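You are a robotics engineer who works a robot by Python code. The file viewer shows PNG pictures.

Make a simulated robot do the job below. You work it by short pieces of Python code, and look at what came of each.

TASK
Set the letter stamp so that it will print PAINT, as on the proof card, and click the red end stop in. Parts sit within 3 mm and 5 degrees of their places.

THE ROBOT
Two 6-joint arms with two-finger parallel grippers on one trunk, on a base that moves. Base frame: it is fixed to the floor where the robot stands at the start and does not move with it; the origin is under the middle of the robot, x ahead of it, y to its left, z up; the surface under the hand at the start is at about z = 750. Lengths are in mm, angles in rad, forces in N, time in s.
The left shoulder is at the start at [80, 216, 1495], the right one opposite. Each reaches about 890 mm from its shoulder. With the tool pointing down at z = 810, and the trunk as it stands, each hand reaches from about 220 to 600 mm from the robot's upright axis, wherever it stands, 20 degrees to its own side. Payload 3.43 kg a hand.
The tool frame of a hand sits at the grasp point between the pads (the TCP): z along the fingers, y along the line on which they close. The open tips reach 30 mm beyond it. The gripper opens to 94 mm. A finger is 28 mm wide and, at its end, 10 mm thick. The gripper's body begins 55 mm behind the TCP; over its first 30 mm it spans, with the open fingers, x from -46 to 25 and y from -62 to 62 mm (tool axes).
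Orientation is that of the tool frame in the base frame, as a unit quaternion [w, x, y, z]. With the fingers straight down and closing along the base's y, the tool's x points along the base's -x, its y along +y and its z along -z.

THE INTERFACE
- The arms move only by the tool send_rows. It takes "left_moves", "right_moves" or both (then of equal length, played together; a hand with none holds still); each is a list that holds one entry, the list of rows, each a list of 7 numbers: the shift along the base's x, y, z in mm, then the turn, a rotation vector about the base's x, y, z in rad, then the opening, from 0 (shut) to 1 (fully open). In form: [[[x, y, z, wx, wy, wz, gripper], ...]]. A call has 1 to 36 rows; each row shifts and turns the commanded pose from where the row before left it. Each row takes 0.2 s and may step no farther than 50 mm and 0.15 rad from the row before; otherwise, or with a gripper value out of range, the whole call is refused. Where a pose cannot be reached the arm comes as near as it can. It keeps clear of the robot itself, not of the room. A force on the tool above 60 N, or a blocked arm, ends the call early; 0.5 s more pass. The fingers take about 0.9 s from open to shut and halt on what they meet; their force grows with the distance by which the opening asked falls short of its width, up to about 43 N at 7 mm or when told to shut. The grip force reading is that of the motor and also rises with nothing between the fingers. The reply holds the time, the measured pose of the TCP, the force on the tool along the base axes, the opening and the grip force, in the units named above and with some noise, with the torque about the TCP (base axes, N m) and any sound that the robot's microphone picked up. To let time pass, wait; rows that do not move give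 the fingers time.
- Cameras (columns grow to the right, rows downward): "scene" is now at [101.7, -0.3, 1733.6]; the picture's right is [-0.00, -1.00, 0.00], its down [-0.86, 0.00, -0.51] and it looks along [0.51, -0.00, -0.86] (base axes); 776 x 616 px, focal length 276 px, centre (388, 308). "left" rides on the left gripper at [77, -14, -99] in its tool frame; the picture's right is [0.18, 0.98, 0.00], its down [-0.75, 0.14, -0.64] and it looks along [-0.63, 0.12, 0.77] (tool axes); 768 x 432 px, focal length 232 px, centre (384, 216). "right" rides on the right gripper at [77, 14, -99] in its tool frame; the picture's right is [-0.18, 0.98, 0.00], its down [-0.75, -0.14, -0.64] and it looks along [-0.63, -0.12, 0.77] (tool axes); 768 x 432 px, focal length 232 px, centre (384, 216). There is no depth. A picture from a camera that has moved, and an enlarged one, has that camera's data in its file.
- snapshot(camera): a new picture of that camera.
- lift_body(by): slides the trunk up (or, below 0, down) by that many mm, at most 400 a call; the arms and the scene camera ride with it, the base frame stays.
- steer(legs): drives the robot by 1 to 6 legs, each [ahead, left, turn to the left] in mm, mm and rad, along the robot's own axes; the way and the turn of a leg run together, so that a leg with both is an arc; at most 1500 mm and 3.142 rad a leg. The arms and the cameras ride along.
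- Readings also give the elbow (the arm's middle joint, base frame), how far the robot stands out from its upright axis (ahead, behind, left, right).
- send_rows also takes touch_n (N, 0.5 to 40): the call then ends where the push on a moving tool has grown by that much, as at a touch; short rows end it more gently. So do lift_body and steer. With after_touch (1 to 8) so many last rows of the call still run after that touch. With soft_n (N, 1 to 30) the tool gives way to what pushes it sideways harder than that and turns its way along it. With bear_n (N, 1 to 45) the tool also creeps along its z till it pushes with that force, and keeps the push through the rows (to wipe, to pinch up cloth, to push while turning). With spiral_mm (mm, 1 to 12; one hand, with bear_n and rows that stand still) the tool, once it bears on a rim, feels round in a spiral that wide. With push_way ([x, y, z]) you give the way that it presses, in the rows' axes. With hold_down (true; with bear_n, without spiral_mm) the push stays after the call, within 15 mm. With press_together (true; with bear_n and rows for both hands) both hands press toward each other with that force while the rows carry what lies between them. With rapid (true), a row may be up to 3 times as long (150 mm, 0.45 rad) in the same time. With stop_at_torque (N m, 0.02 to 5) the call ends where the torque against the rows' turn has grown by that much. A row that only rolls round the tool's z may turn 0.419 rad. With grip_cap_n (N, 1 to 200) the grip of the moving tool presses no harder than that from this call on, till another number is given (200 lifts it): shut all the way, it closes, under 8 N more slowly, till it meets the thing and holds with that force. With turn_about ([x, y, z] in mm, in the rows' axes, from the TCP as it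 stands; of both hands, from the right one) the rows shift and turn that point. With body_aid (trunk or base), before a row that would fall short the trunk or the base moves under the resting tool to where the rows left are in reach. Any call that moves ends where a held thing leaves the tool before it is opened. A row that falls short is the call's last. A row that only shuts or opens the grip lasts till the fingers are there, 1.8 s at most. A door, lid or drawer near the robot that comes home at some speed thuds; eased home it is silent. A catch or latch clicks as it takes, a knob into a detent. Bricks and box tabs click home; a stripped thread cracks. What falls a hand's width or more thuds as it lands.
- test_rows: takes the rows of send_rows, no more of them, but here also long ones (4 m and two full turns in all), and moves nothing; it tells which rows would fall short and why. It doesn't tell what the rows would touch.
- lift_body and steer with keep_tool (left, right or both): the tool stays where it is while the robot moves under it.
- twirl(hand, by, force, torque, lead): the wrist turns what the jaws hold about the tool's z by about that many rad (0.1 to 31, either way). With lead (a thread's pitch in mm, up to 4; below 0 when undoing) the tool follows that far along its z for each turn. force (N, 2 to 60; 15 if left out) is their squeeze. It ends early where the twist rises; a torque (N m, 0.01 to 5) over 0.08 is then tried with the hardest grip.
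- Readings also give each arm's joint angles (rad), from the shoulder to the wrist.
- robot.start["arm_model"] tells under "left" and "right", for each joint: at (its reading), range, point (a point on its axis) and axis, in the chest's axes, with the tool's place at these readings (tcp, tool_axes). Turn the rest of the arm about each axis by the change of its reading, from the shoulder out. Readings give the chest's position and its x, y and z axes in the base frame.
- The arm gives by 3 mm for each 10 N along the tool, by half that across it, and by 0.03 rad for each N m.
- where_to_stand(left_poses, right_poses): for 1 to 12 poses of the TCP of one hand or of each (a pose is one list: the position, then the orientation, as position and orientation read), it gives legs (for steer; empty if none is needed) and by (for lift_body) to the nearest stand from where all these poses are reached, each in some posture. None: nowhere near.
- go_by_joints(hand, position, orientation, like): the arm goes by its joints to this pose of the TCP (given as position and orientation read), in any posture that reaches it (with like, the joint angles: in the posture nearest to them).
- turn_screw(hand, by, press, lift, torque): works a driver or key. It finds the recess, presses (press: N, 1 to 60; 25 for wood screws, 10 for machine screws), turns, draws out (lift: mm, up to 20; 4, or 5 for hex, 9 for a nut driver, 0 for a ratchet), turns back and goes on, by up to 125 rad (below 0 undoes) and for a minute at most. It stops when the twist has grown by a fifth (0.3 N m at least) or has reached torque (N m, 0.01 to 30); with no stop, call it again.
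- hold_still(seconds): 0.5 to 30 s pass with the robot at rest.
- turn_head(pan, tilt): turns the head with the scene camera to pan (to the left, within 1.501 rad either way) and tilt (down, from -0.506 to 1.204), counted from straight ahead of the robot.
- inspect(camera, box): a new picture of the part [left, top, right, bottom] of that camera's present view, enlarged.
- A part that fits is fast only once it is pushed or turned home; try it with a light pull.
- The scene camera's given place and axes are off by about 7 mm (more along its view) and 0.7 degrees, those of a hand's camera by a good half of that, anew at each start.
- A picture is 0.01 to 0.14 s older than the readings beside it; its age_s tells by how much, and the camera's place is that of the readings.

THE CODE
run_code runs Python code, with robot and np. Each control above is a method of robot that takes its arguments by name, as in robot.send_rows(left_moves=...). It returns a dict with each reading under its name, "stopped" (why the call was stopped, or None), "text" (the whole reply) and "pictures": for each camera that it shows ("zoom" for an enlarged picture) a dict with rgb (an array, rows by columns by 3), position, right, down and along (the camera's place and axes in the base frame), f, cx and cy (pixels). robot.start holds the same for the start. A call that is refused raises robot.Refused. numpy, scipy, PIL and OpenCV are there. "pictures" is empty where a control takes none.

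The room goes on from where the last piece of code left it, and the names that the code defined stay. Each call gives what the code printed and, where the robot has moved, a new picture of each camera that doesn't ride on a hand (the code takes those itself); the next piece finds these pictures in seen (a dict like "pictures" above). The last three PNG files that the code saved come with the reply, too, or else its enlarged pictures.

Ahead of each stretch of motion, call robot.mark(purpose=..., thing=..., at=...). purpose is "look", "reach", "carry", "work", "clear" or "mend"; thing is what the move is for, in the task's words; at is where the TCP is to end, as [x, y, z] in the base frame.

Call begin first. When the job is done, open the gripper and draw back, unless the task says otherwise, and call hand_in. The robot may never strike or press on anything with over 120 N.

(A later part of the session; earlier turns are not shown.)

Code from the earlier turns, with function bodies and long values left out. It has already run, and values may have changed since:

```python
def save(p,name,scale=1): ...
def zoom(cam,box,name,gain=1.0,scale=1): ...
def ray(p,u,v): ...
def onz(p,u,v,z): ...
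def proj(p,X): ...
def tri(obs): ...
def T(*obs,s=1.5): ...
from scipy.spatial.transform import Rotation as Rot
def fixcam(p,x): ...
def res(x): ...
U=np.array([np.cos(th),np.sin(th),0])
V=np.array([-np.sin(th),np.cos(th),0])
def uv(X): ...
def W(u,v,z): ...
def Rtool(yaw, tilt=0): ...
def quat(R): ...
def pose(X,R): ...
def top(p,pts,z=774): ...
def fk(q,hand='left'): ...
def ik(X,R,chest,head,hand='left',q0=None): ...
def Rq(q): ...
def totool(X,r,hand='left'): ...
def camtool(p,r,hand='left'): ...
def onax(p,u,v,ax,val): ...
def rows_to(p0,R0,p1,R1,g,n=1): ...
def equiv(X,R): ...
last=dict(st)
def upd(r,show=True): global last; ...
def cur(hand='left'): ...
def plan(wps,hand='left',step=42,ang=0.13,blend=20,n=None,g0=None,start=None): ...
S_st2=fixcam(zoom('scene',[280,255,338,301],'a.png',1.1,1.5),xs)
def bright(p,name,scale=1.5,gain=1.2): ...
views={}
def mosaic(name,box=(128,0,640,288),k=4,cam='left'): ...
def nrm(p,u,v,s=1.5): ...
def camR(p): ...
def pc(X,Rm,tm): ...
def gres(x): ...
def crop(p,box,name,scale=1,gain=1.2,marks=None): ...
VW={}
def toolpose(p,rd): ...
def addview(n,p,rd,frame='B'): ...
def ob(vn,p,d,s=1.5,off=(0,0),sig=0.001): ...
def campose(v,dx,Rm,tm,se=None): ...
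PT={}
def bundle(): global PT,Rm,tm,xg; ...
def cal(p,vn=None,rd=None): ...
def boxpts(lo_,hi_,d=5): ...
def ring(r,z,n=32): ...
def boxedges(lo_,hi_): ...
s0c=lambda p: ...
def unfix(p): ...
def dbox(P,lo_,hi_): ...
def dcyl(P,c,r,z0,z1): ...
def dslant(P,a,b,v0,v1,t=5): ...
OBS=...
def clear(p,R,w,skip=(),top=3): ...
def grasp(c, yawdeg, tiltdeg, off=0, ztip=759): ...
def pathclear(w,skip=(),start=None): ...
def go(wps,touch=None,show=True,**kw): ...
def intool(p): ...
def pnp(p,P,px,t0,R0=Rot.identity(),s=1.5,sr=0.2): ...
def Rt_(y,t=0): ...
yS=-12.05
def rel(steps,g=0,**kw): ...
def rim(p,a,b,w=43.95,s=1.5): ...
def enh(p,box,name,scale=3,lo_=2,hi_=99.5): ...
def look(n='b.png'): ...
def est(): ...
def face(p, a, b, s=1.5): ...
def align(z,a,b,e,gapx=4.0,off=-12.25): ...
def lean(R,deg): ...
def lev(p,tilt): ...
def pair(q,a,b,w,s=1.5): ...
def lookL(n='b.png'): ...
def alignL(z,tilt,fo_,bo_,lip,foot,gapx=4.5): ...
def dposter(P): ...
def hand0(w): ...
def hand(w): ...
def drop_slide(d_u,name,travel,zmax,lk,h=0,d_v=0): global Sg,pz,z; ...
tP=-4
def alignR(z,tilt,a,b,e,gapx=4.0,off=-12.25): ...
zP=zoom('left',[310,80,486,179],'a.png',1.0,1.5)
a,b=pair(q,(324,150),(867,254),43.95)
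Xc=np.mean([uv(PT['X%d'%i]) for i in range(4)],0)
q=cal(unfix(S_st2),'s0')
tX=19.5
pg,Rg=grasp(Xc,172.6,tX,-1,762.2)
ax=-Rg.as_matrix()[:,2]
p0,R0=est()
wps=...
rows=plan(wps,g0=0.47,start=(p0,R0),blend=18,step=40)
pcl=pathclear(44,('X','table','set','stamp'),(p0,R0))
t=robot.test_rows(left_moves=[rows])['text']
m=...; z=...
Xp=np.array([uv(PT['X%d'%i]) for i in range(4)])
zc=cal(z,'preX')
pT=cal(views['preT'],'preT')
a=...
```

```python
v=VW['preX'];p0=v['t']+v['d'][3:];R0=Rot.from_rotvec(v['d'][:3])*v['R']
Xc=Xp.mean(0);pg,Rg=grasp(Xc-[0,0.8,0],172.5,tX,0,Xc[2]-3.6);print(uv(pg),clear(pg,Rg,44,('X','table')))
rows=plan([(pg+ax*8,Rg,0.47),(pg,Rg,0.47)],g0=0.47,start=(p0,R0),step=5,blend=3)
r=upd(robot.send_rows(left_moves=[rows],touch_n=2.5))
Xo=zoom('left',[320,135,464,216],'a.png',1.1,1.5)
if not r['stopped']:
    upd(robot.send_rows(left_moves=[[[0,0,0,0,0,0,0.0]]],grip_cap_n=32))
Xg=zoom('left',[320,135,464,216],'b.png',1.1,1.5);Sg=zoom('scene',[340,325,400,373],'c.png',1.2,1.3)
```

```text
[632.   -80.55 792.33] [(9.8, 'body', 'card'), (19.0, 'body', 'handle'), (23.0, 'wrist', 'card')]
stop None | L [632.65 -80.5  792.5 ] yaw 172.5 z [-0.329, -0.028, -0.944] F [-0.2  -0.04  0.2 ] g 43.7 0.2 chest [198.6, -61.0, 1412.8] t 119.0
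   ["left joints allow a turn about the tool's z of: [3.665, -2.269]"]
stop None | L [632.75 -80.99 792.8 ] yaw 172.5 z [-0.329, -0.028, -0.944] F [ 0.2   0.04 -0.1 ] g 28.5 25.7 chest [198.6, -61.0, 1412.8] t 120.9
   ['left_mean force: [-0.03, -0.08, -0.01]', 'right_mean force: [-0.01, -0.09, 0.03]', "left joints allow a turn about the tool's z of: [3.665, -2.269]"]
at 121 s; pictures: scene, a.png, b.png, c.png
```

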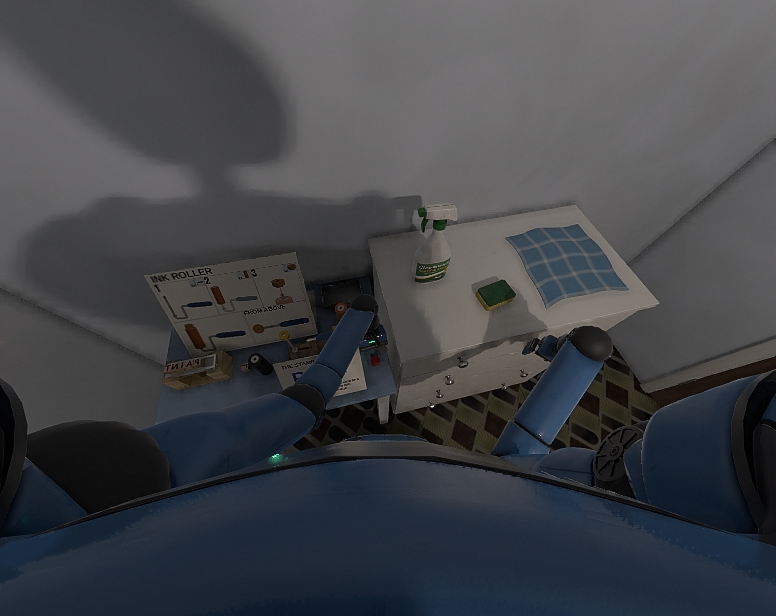

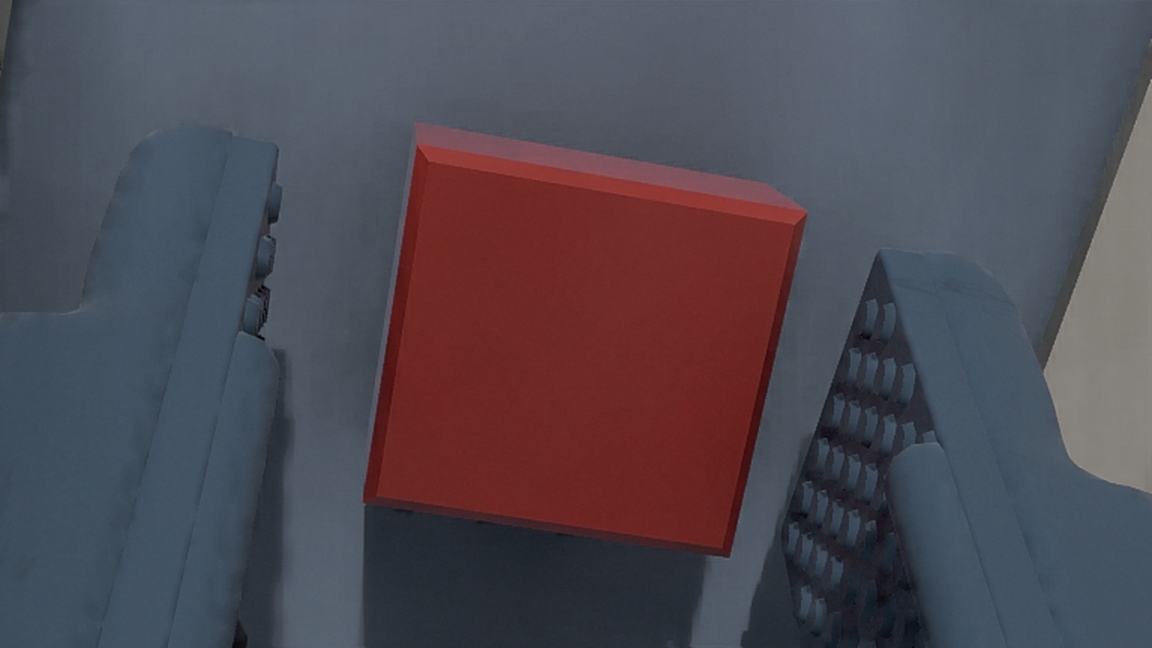

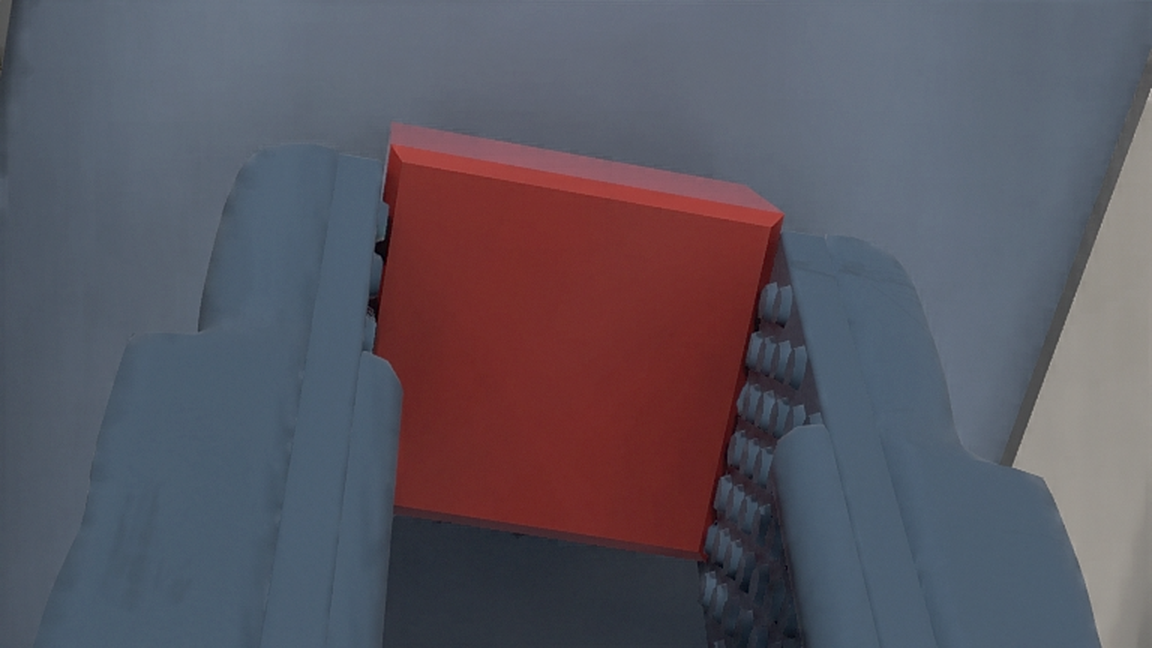

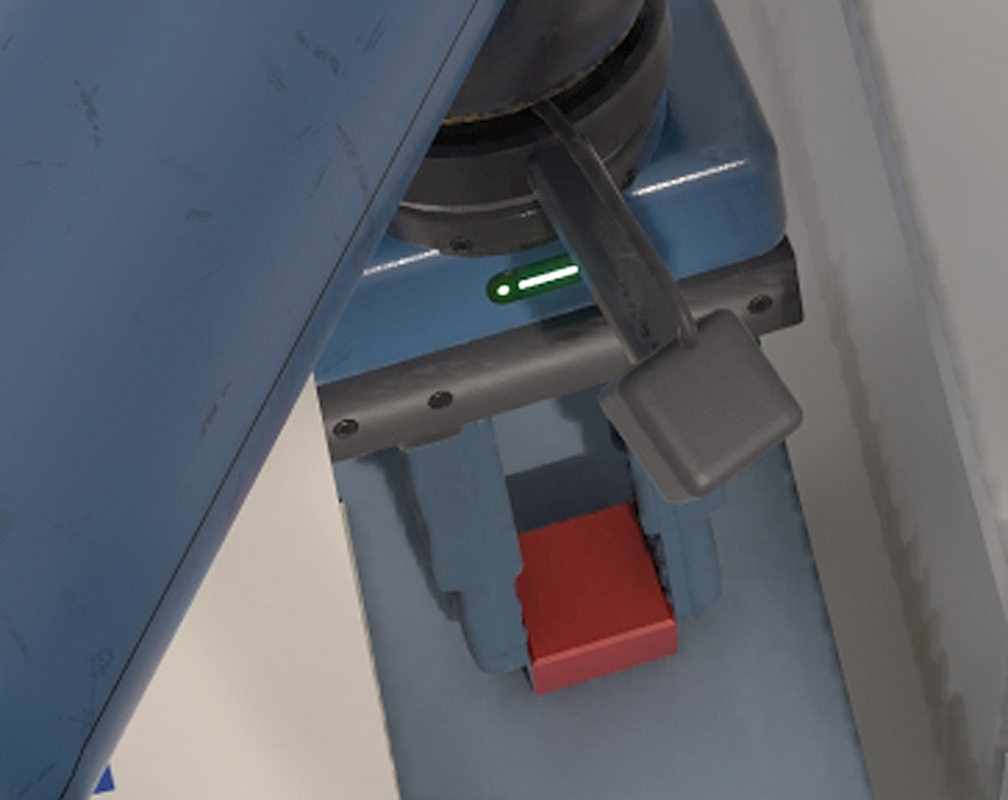

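```python
hx,hy=13.85,14.9
XM=np.array([[hx,-hy,-1.2],[hx,hy,-1.2],[hx,-hy,-18.8],[hx,hy,-18.8],[hx-1.2,-hy+1.2,-20],[hx-1.2,hy-1.2,-20],[-hx+1.2,hy-1.2,-20]])
Rl,tl=pnp(Xg,XM,[(392,122),(747,185),(390,143),(784,212),(403,162),(769,227),(699,553)],[-5,0,45],Rot.from_rotvec([0,np.radians(-tX),0]),sr=0.01)
Q=Rot.from_rotvec([0,np.radians(tX),0]);print(Q.apply(tl),Q.apply([[-14,0,30],[14,0,30]]))
HELD=Rl.apply(boxpts([-hx,-hy,-20],[hx,hy,0]))+tl
RX=Rt_(90+yS,tX);pS=W(709.4,412.5,827.5+7)-RX.apply(tl);print(uv(pS))
p0,R0=est()
wps=[(p0+ax*30+2*U,R0,0),(p0+ax*88+2*V+6*U,Rt_(172.6,16),0),(W(708,-70,950),Rt_(170,0),0),(W(755,130,960),lean(Rt_(130,5),7),0),(W(720,330,945),lean(Rt_(90,17),2),0),(pS+[0,0,28],RX,0)]
rows=plan(wps,g0=0,start=(p0,R0),blend=15,step=38)+[[0,0,-13,0,0,0,0],[0,0,-10,0,0,0,0],[0,0,-5,0,0,0,0]]
pcl=pathclear(29,('X','table'),(p0,R0));print(len(rows),pcl);t=robot.test_rows(left_moves=[rows])['text'];print(t)
if 'short' not in t and pcl[0][0]>9:
    robot.mark(purpose='carry',thing='red end stop',at=[float(a) for a in pS+W(0,4,-7)])
    upd(robot.send_rows(left_moves=[rows]))
    z=zoom('left',[300,115,492,223],'b.png',1.1,1.5);z['rd']=dict(last);print(uv(toolpose(z,last)[0]))
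    Sg=zoom('scene',[170,335,240,391],'c.png',1.1,1.3)
```

```text
rot deg [-0.69 -0.25 -0.08] t [-4.88  0.67 43.96] sd [0.23 0.24 0.16] [0.15 0.09 0.29] rms 0.76
[10.08  0.67 43.07] [[-3.18  0.   32.95]
 [23.21  0.   23.61]]
[708.73 402.42 877.57]
23 [(8.2, 'held', 'nut'), (10.0, 'body', 'card'), (17.2, 'body', 'slab'), (17.9, 'held', 'set')]
every row is in reach
at 121 s; pictures: scene
```

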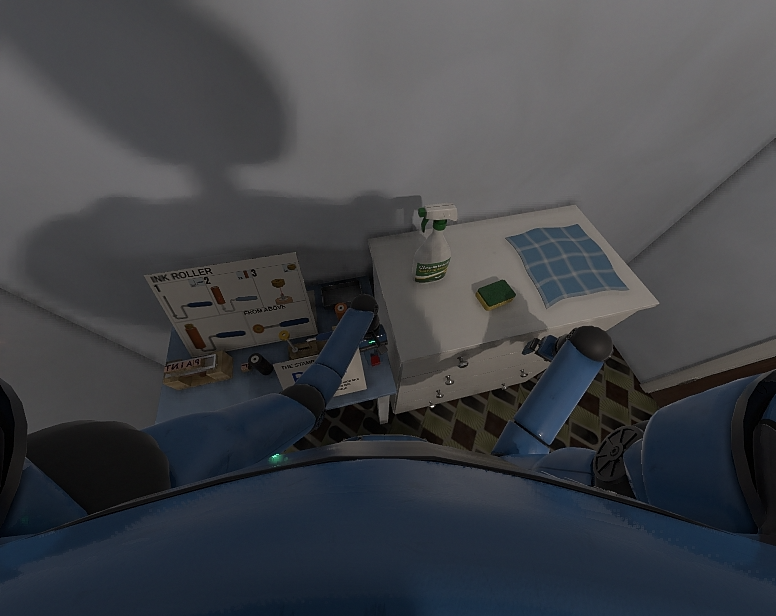

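```python
wps=[(p0+ax*30+2*U,R0,0),(p0+ax*88+2*V+6*U,Rt_(172.6,16),0),(W(712,-70,950),Rt_(170,0),0),(W(775,150,964),lean(Rt_(126,5),7),0),(W(728,330,950),lean(Rt_(90,17),2),0),(pS+[0,0,28],RX,0)]
rows=plan(wps,g0=0,start=(p0,R0),blend=15,step=38)+[[0,0,-13,0,0,0,0],[0,0,-10,0,0,0,0],[0,0,-5,0,0,0,0]]
pcl=pathclear(29,('X','table'),(p0,R0));print(len(rows),pcl);t=robot.test_rows(left_moves=[rows])['text'];print(t)
def lookX(n='b.png'):
    z=zoom('left',[305,110,481,209],n,1.1,1.5);z['rd']=dict(last);print(uv(toolpose(z,last)[0]));return z
if 'short' not in t and pcl[0][0]>9:
    robot.mark(purpose='carry',thing='red end stop',at=[float(a) for a in pS+W(0,4,-7)])
    upd(robot.send_rows(left_moves=[rows]))
    z=lookX();zw=zoom('left',[280,20,560,240],'a.png',1.1,1.5)
    Sg=zoom('scene',[170,335,240,391],'c.png',1.1,1.3)
```

```text
23 [(10.0, 'body', 'card'), (17.2, 'body', 'slab'), (17.9, 'held', 'set'), (30.1, 'held', 'nut')]
every row is in reach
stop None | L [708.56 400.24 877.2 ] yaw 78.0 z [-0.0, 0.332, -0.943] F [-0.34  0.64 -0.8 ] g 28.8 25.5 chest [198.7, -61.0, 1412.8] t 126.6
   ["left joints allow a turn about the tool's z of: [0.873, -4.887]"]
[708.43 400.9  877.55]
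at 127 s; pictures: scene, b.png, a.png, c.png
```

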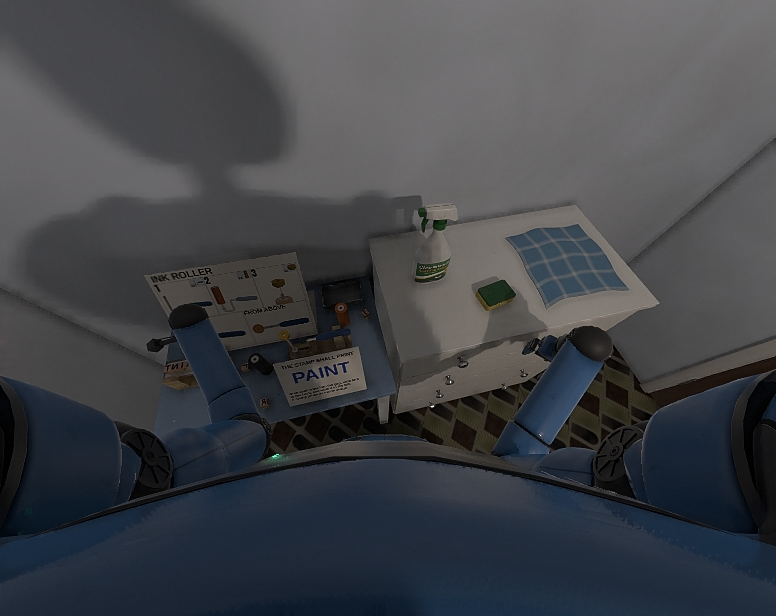

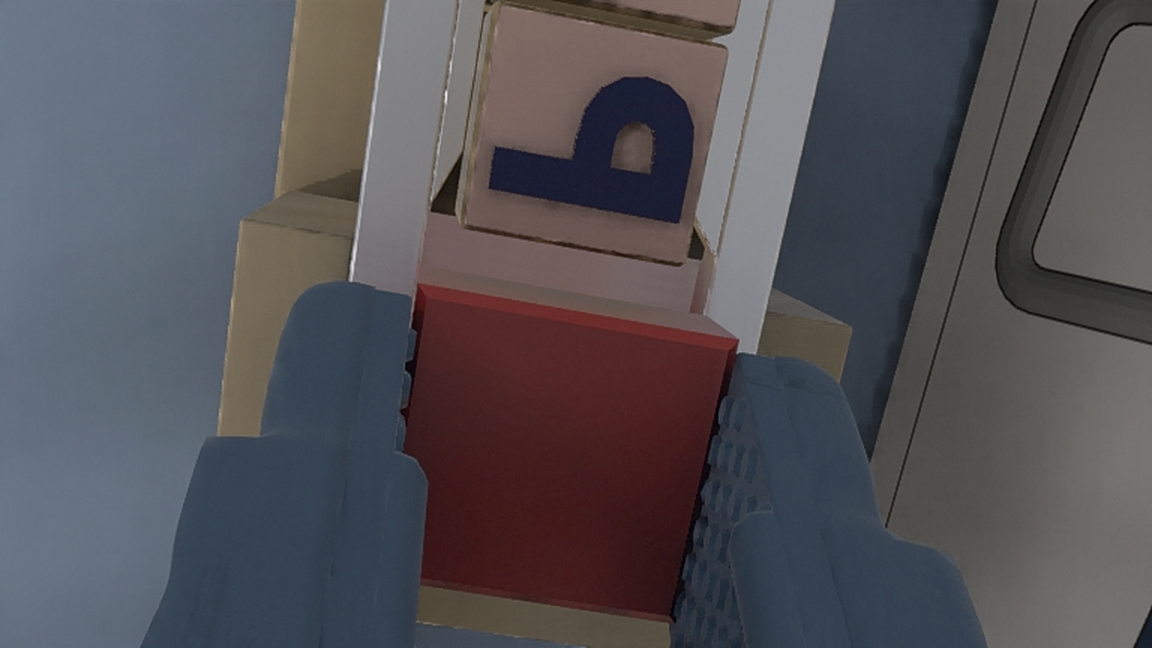

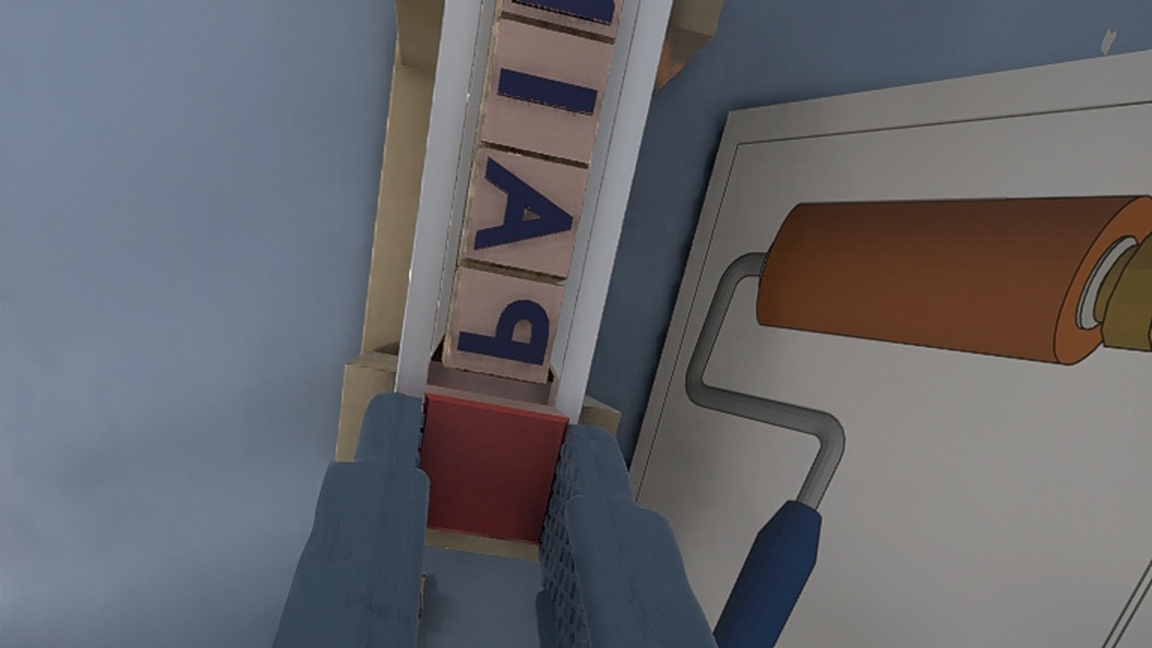

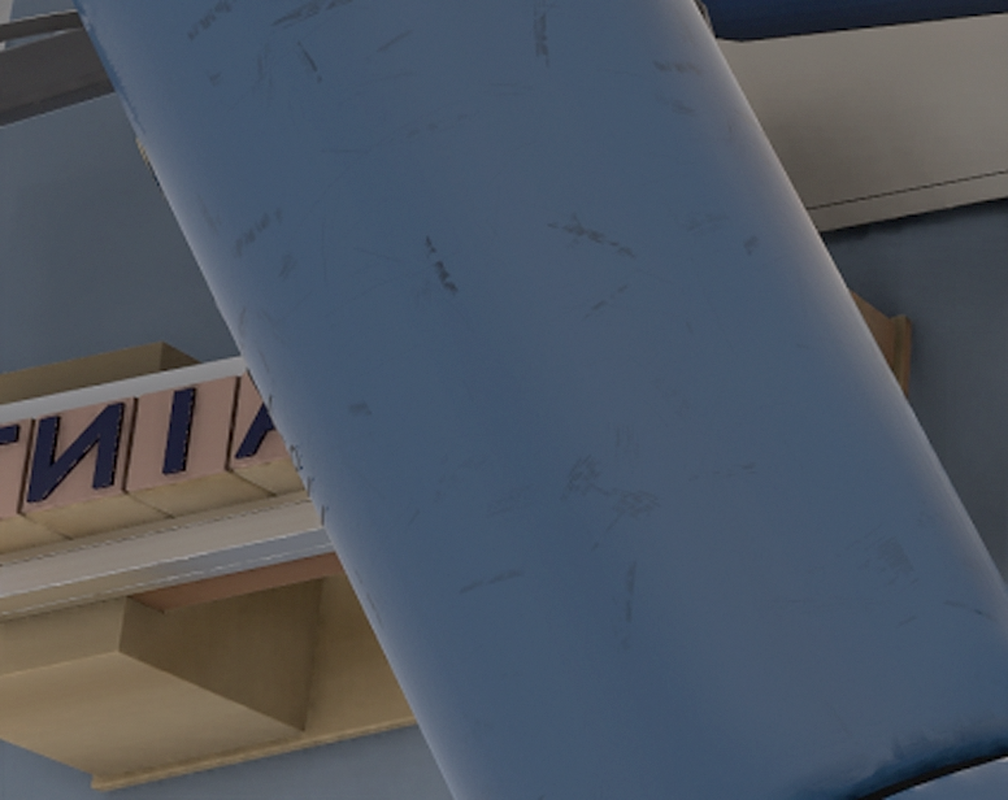

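```python
def alignX(z,fo_,bo_,pf,red,gapx=1.2):
    q=lev(z,tX);o=q['position']
    P=np.array([onax(q,a/1.5,b/1.5,2,50) for a,b in fo_+bo_])
    def yat(A,B_,x): return A[1]+(B_[1]-A[1])*(x-A[0])/(B_[0]-A[0])
    k=43.95/(yat(P[2],P[3],35)-yat(P[0],P[1],35));P=o+(P-o)*k;zt=P[0,2]
    F=np.array([onax(q,a/1.5,b/1.5,2,zt+5.5) for a,b in pf])
    Rr,tr=pnp(z,XM,red,tl,Rl,sr=0.01);Xl=Q.apply(Rr.apply(XM)+tr);c=Q.apply(tr)
    yc=(yat(P[2],P[3],c[0])+yat(P[0],P[1],c[0]))/2
    yaw=np.degrees(np.arctan(((P[0,1]-P[1,1])/(P[0,0]-P[1,0])+(P[2,1]-P[3,1])/(P[2,0]-P[3,0]))/2))
    d=np.array([F[:,0].mean()-gapx-Xl[:2,0].mean(),yc-c[1],zt-c[2]])
    print('zt',zt.round(2),'Pfoot',F.round(2).tolist(),'red',Xl[:4].round(2).tolist(),'yaw',yaw.round(2),'shift',d);return d
redpx=[(419,267),(708,318),(418,283),(739,340),(428,299),(727,352),(669,617)]
d=alignX(z,[(385,0),(349,278)],[(835,0),(757,350)],[(431,211),(703,260)],redpx)
print([onax(lev(z,tX),a/1.5,b/1.5,2,d[2]+43.07) for a,b in [(430,209),(714,256)]])
if abs(d[0])<8 and abs(d[1])<3 and 3<d[2]<11:
    rel([(d[1]-0.2,d[0]*0.6,-(d[2]-1.5)/2),(0,d[0]*0.3,-(d[2]-1.5)/2)])
    z=lookX();enh(z,[210,60,570,280],'a.png',3.3)
```

```text
rot deg [-0.04 -0.24  0.05] t [-5.41  0.75 44.34] sd [0.23 0.24 0.16] [0.15 0.09 0.3 ] rms 0.53
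zt 48.59 Pfoot [[28.5, -13.58, 54.09], [28.45, 16.2, 54.09]] red [[23.62, -14.12, 42.7], [23.51, 15.68, 42.34], [23.77, -14.33, 25.1], [23.66, 15.47, 24.74]] yaw -0.11 shift [3.71 0.21 4.99]
[array([ 28.99, -13.8 ,  48.06]), array([29.35, 16.1 , 48.06])]
stop None | L [708.48 405.85 872.8 ] yaw 78.0 z [-0.0, 0.332, -0.943] F [-0.34  0.64 -0.2 ] g 28.8 25.6 chest [198.7, -60.9, 1412.8] t 127.4
   ["left joints allow a turn about the tool's z of: [0.873, -4.887]"]
[708.6  406.15 872.85]
at 127 s; pictures: scene, b.png, a.png
```

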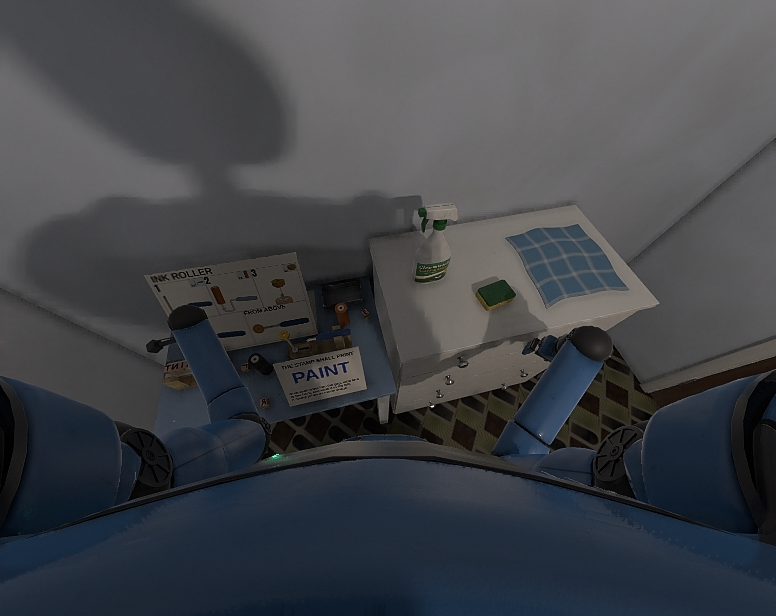

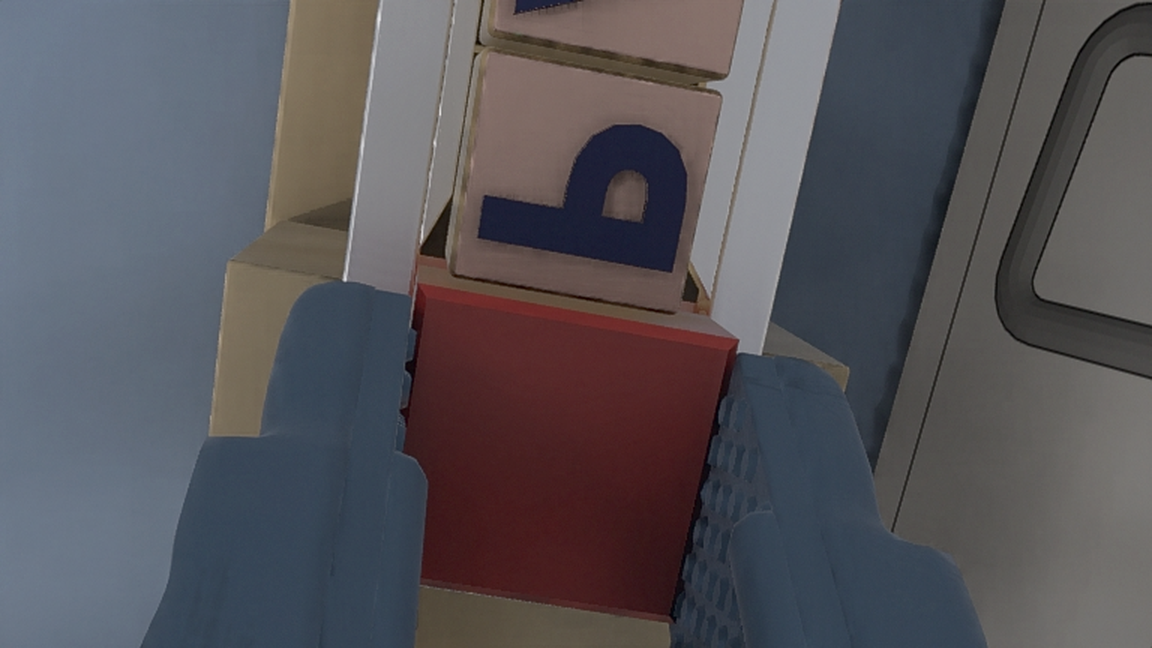

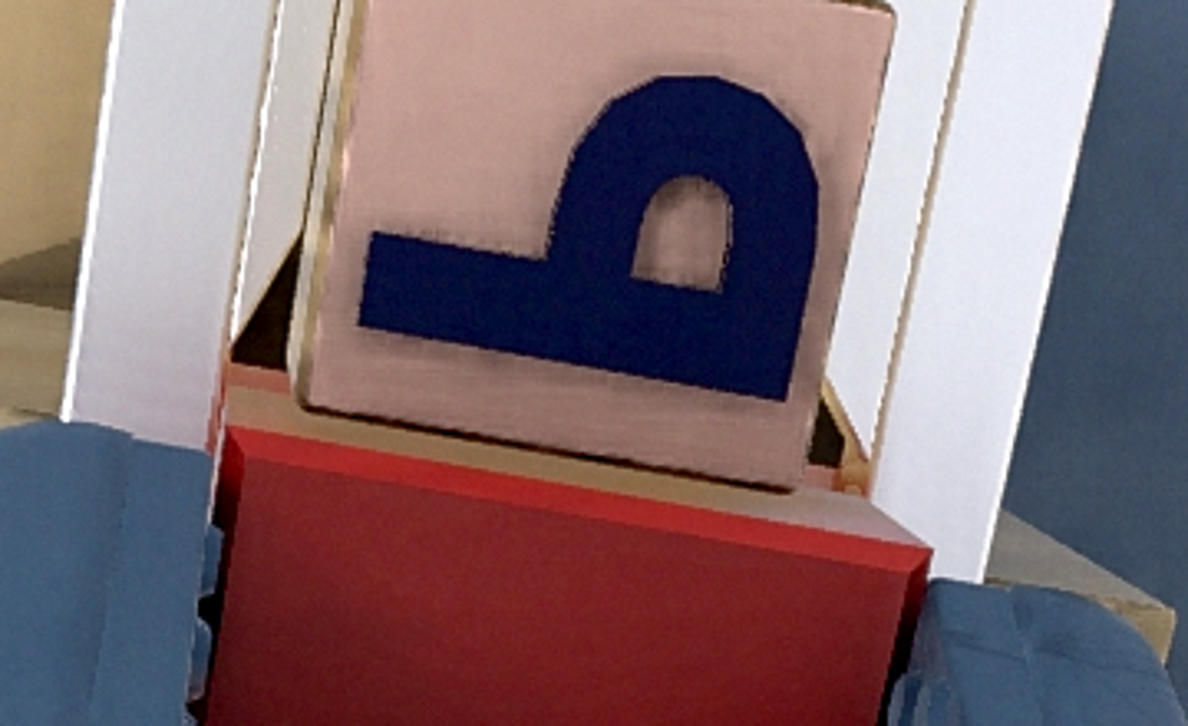

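```python
d=alignX(z,[(378,0),(342,278)],[(841,0),(762,352)],[(420,254),(697,303)],redpx)
if abs(d[0])<1.2 and abs(d[1])<0.8:
    robot.mark(purpose='work',thing='red end stop',at=[float(a) for a in W(708.6,406.2,862)])
    rel([(d[1]*0.7-0.15,d[0]*0.5,-1.0)]+[(0,0,-2)]*7,touch_n=5)
    z=lookX();enh(z,[210,60,570,280],'a.png',3.3)
```

```text
rot deg [-0.04 -0.24  0.05] t [-5.41  0.75 44.34] sd [0.23 0.24 0.16] [0.15 0.09 0.3 ] rms 0.53
zt 43.96 Pfoot [[24.32, -14.13, 49.46], [24.27, 15.63, 49.46]] red [[23.62, -14.12, 42.7], [23.51, 15.68, 42.34], [23.77, -14.33, 25.1], [23.66, 15.47, 24.74]] yaw -0.05 shift [-0.47 -0.35  0.36]
stop stopped in row 8 (left hand): the force on the tool changed by as much as was asked; the commanded pose now lies on the row's line, as far along as the tool got | L [709.91 406.36 863.3 ] yaw 78.0 z [-0.001, 0.331, -0.944] F [0.41 0.5  1.8 ] g 28.8 25.8 chest [198.5, -61.0, 1412.8] t 129.5
   ["left joints allow a turn about the tool's z of: [0.873, -4.887]", 'heard: snap']
[709.56 405.86 863.77]
at 129 s; pictures: scene, b.png, a.png
```

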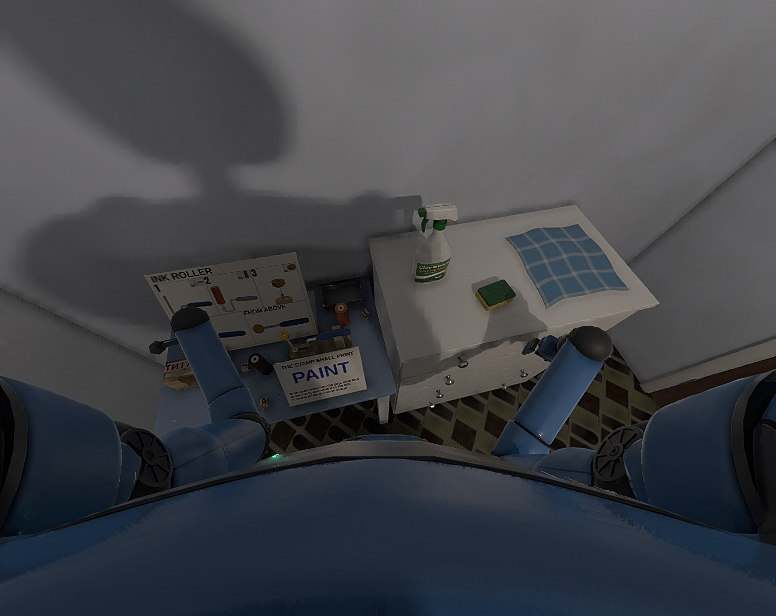

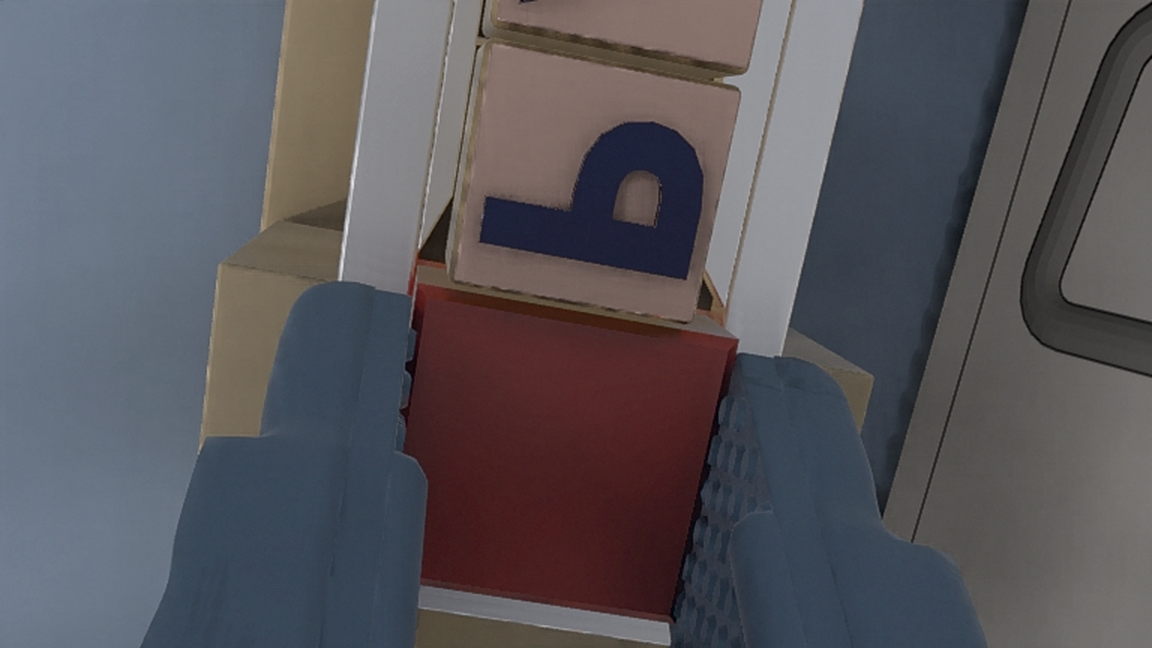

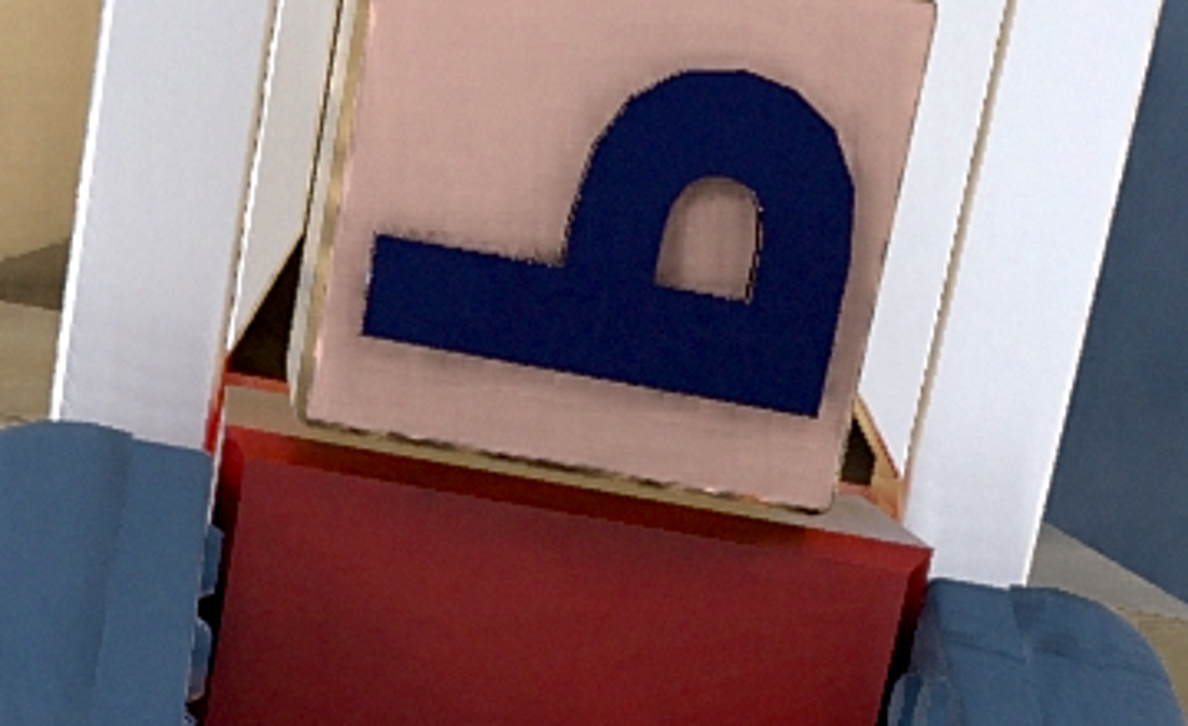

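```python
d=alignX(z,[(375,0),(338,278)],[(864,0),(782,352)],[(419,261),(709,312)],redpx)
rel([(0,0,-1)]*5,touch_n=10)
zA=lookX('a.png')
rel([(0,0,1)]*4,touch_n=8)
zB=lookX('b.png');Sg=zoom('scene',[150,335,240,400],'c.png',1.1,1.3)
```

```text
rot deg [-0.04 -0.24  0.05] t [-5.41  0.75 44.34] sd [0.23 0.24 0.16] [0.15 0.09 0.3 ] rms 0.53
zt 35.49 Pfoot [[24.31, -14.23, 40.99], [24.27, 15.39, 40.99]] red [[23.62, -14.12, 42.7], [23.51, 15.68, 42.34], [23.77, -14.33, 25.1], [23.66, 15.47, 24.74]] yaw 0.19 shift [-0.47 -0.48 -8.11]
stop stopped in row 5 (left hand): the force on the tool changed by as much as was asked; the commanded pose now lies on the row's line, as far along as the tool got | L [709.24 404.68 862.4 ] yaw 78.0 z [-0.001, 0.331, -0.944] F [1.32 1.   0.7 ] g 28.8 25.8 chest [198.4, -61.2, 1412.7] t 131.3
   ["left joints allow a turn about the tool's z of: [0.873, -4.887]"]
[709.36 405.18 863.25]
stop None | L [710.62 404.46 865.5 ] yaw 77.9 z [0.002, 0.326, -0.945] F [ 2.53  0.13 -3.2 ] g 28.8 26.1 chest [199.6, -61.9, 1413.0] t 132.3
   ["left joints allow a turn about the tool's z of: [0.873, -4.887]"]
[709.87 404.68 865.75]
at 132 s; pictures: scene, a.png, b.png, c.png
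```

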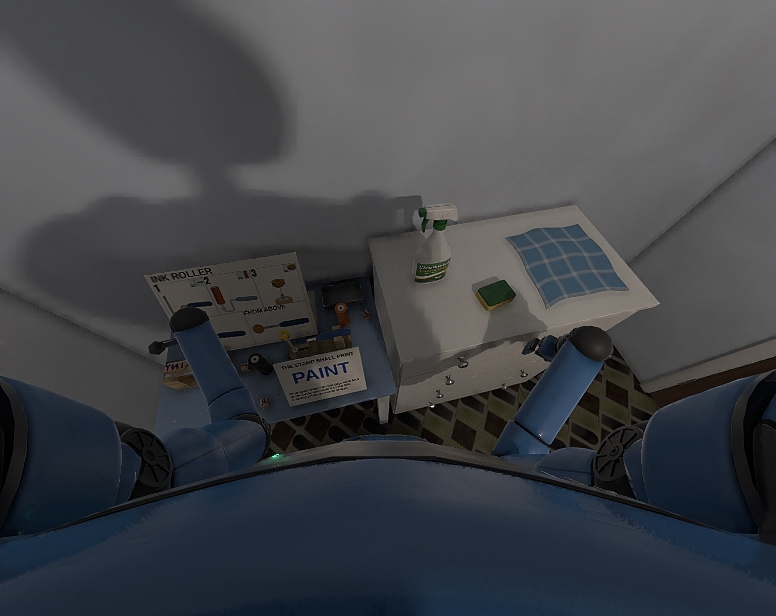

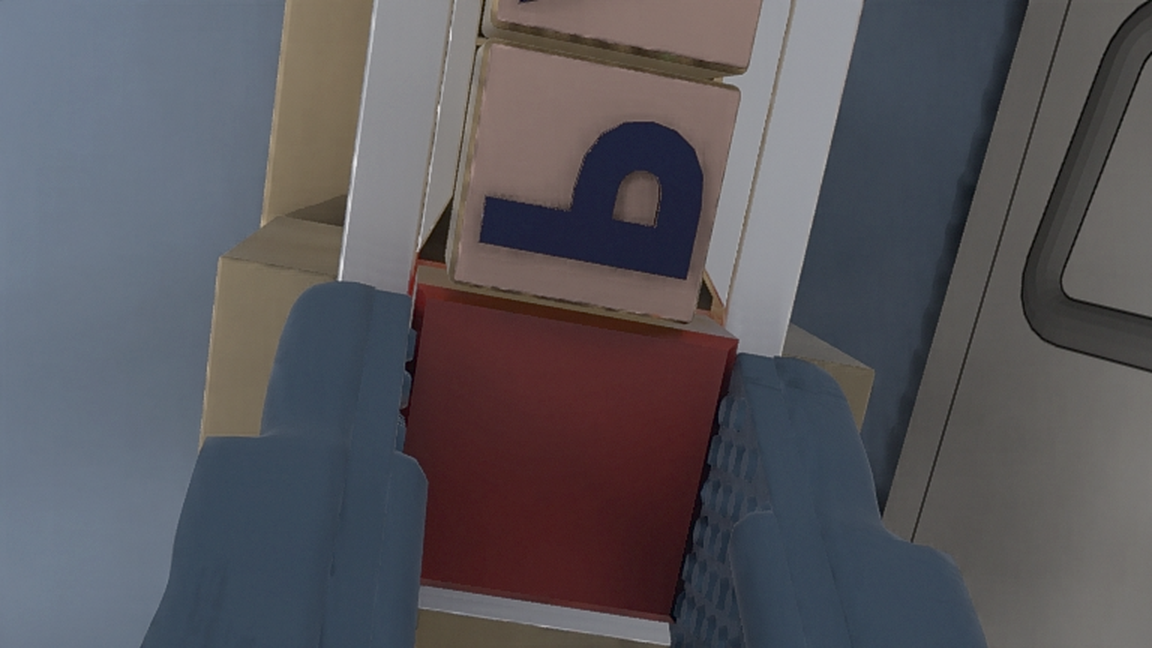

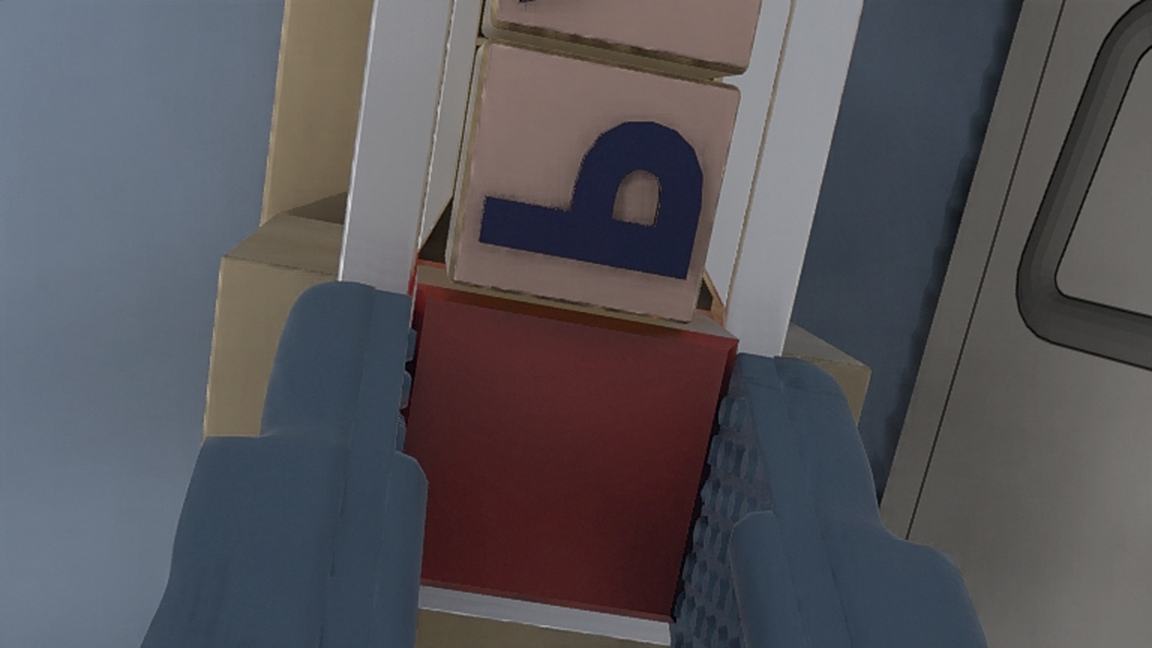

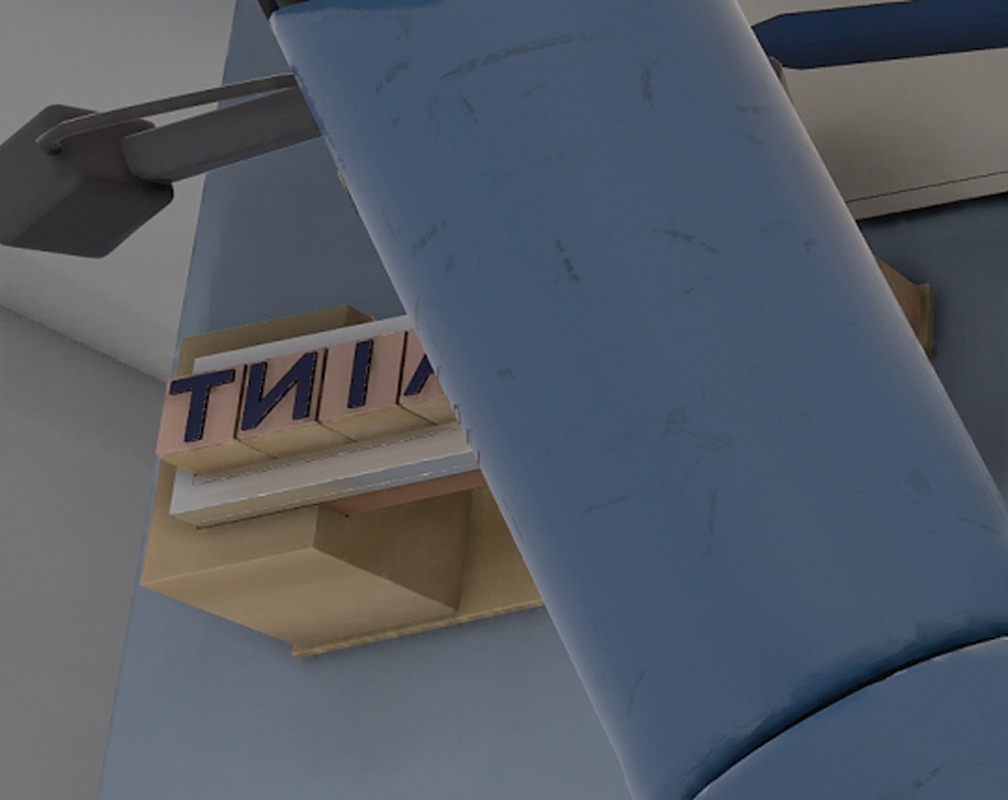

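```python
rel([(0,0,-1)]*6,touch_n=7)
robot.mark(purpose='clear',thing='red end stop',at=[float(a) for a in W(600,490,935)])
upd(robot.send_rows(left_moves=[[[0,0,0,0,0,0,0.55]]]))
p0,R0=est();HELD=None
wps=[(p0+[0,0,45]-4*V,R0,0.7),(W(600,490,935),Rt_(100,5),1.0)]
rows=plan(wps,g0=0.55,start=(p0,R0),blend=15,step=32)
t=robot.test_rows(left_moves=[rows])['text'];print(t,pathclear(52,('X','table'),(p0,R0)))
if 'short' not in t: upd(robot.send_rows(left_moves=[rows]))
F1=zoom('scene',[155,335,245,400],'a.png',1.1,1.5)
F2=zoom('scene',[140,240,420,450],'b.png',1.3,1.5)
F3=zoom('left',[480,0,768,260],'c.png',1.2,1.5)
```

```text
stop None | L [708.24 405.08 863.7 ] yaw 78.0 z [0.001, 0.331, -0.944] F [2.06 1.36 5.2 ] g 28.8 25.4 chest [199.4, -61.0, 1414.6] t 133.7
   ["left joints allow a turn about the tool's z of: [0.873, -4.887]"]
stop None | L [708.48 404.93 863.3 ] yaw 77.9 z [-0.001, 0.331, -0.944] F [ 0.82 -0.03 -0.3 ] g 51.5 0.0 chest [199.6, -60.9, 1414.5] t 134.9
   ['left_mean force: [0.04, 0.1, 0.1]', 'right_mean force: [-0.02, 0.02, -0.04]', "left joints allow a turn about the tool's z of: [0.873, -4.887]"]
every row is in reach [(9.3, 'fing', 'stamp'), (16.7, 'fing', 'set')]
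stop None | L [600.02 490.98 932.  ] yaw 100.0 z [-0.033, 0.088, -0.996] F [0.27 0.16 0.3 ] g 91.5 0.1 chest [199.5, -61.0, 1414.5] t 137.7
   ["left joints allow a turn about the tool's z of: [0.873, -5.061]"]
at 138 s; pictures: scene, a.png, b.png, c.png
```

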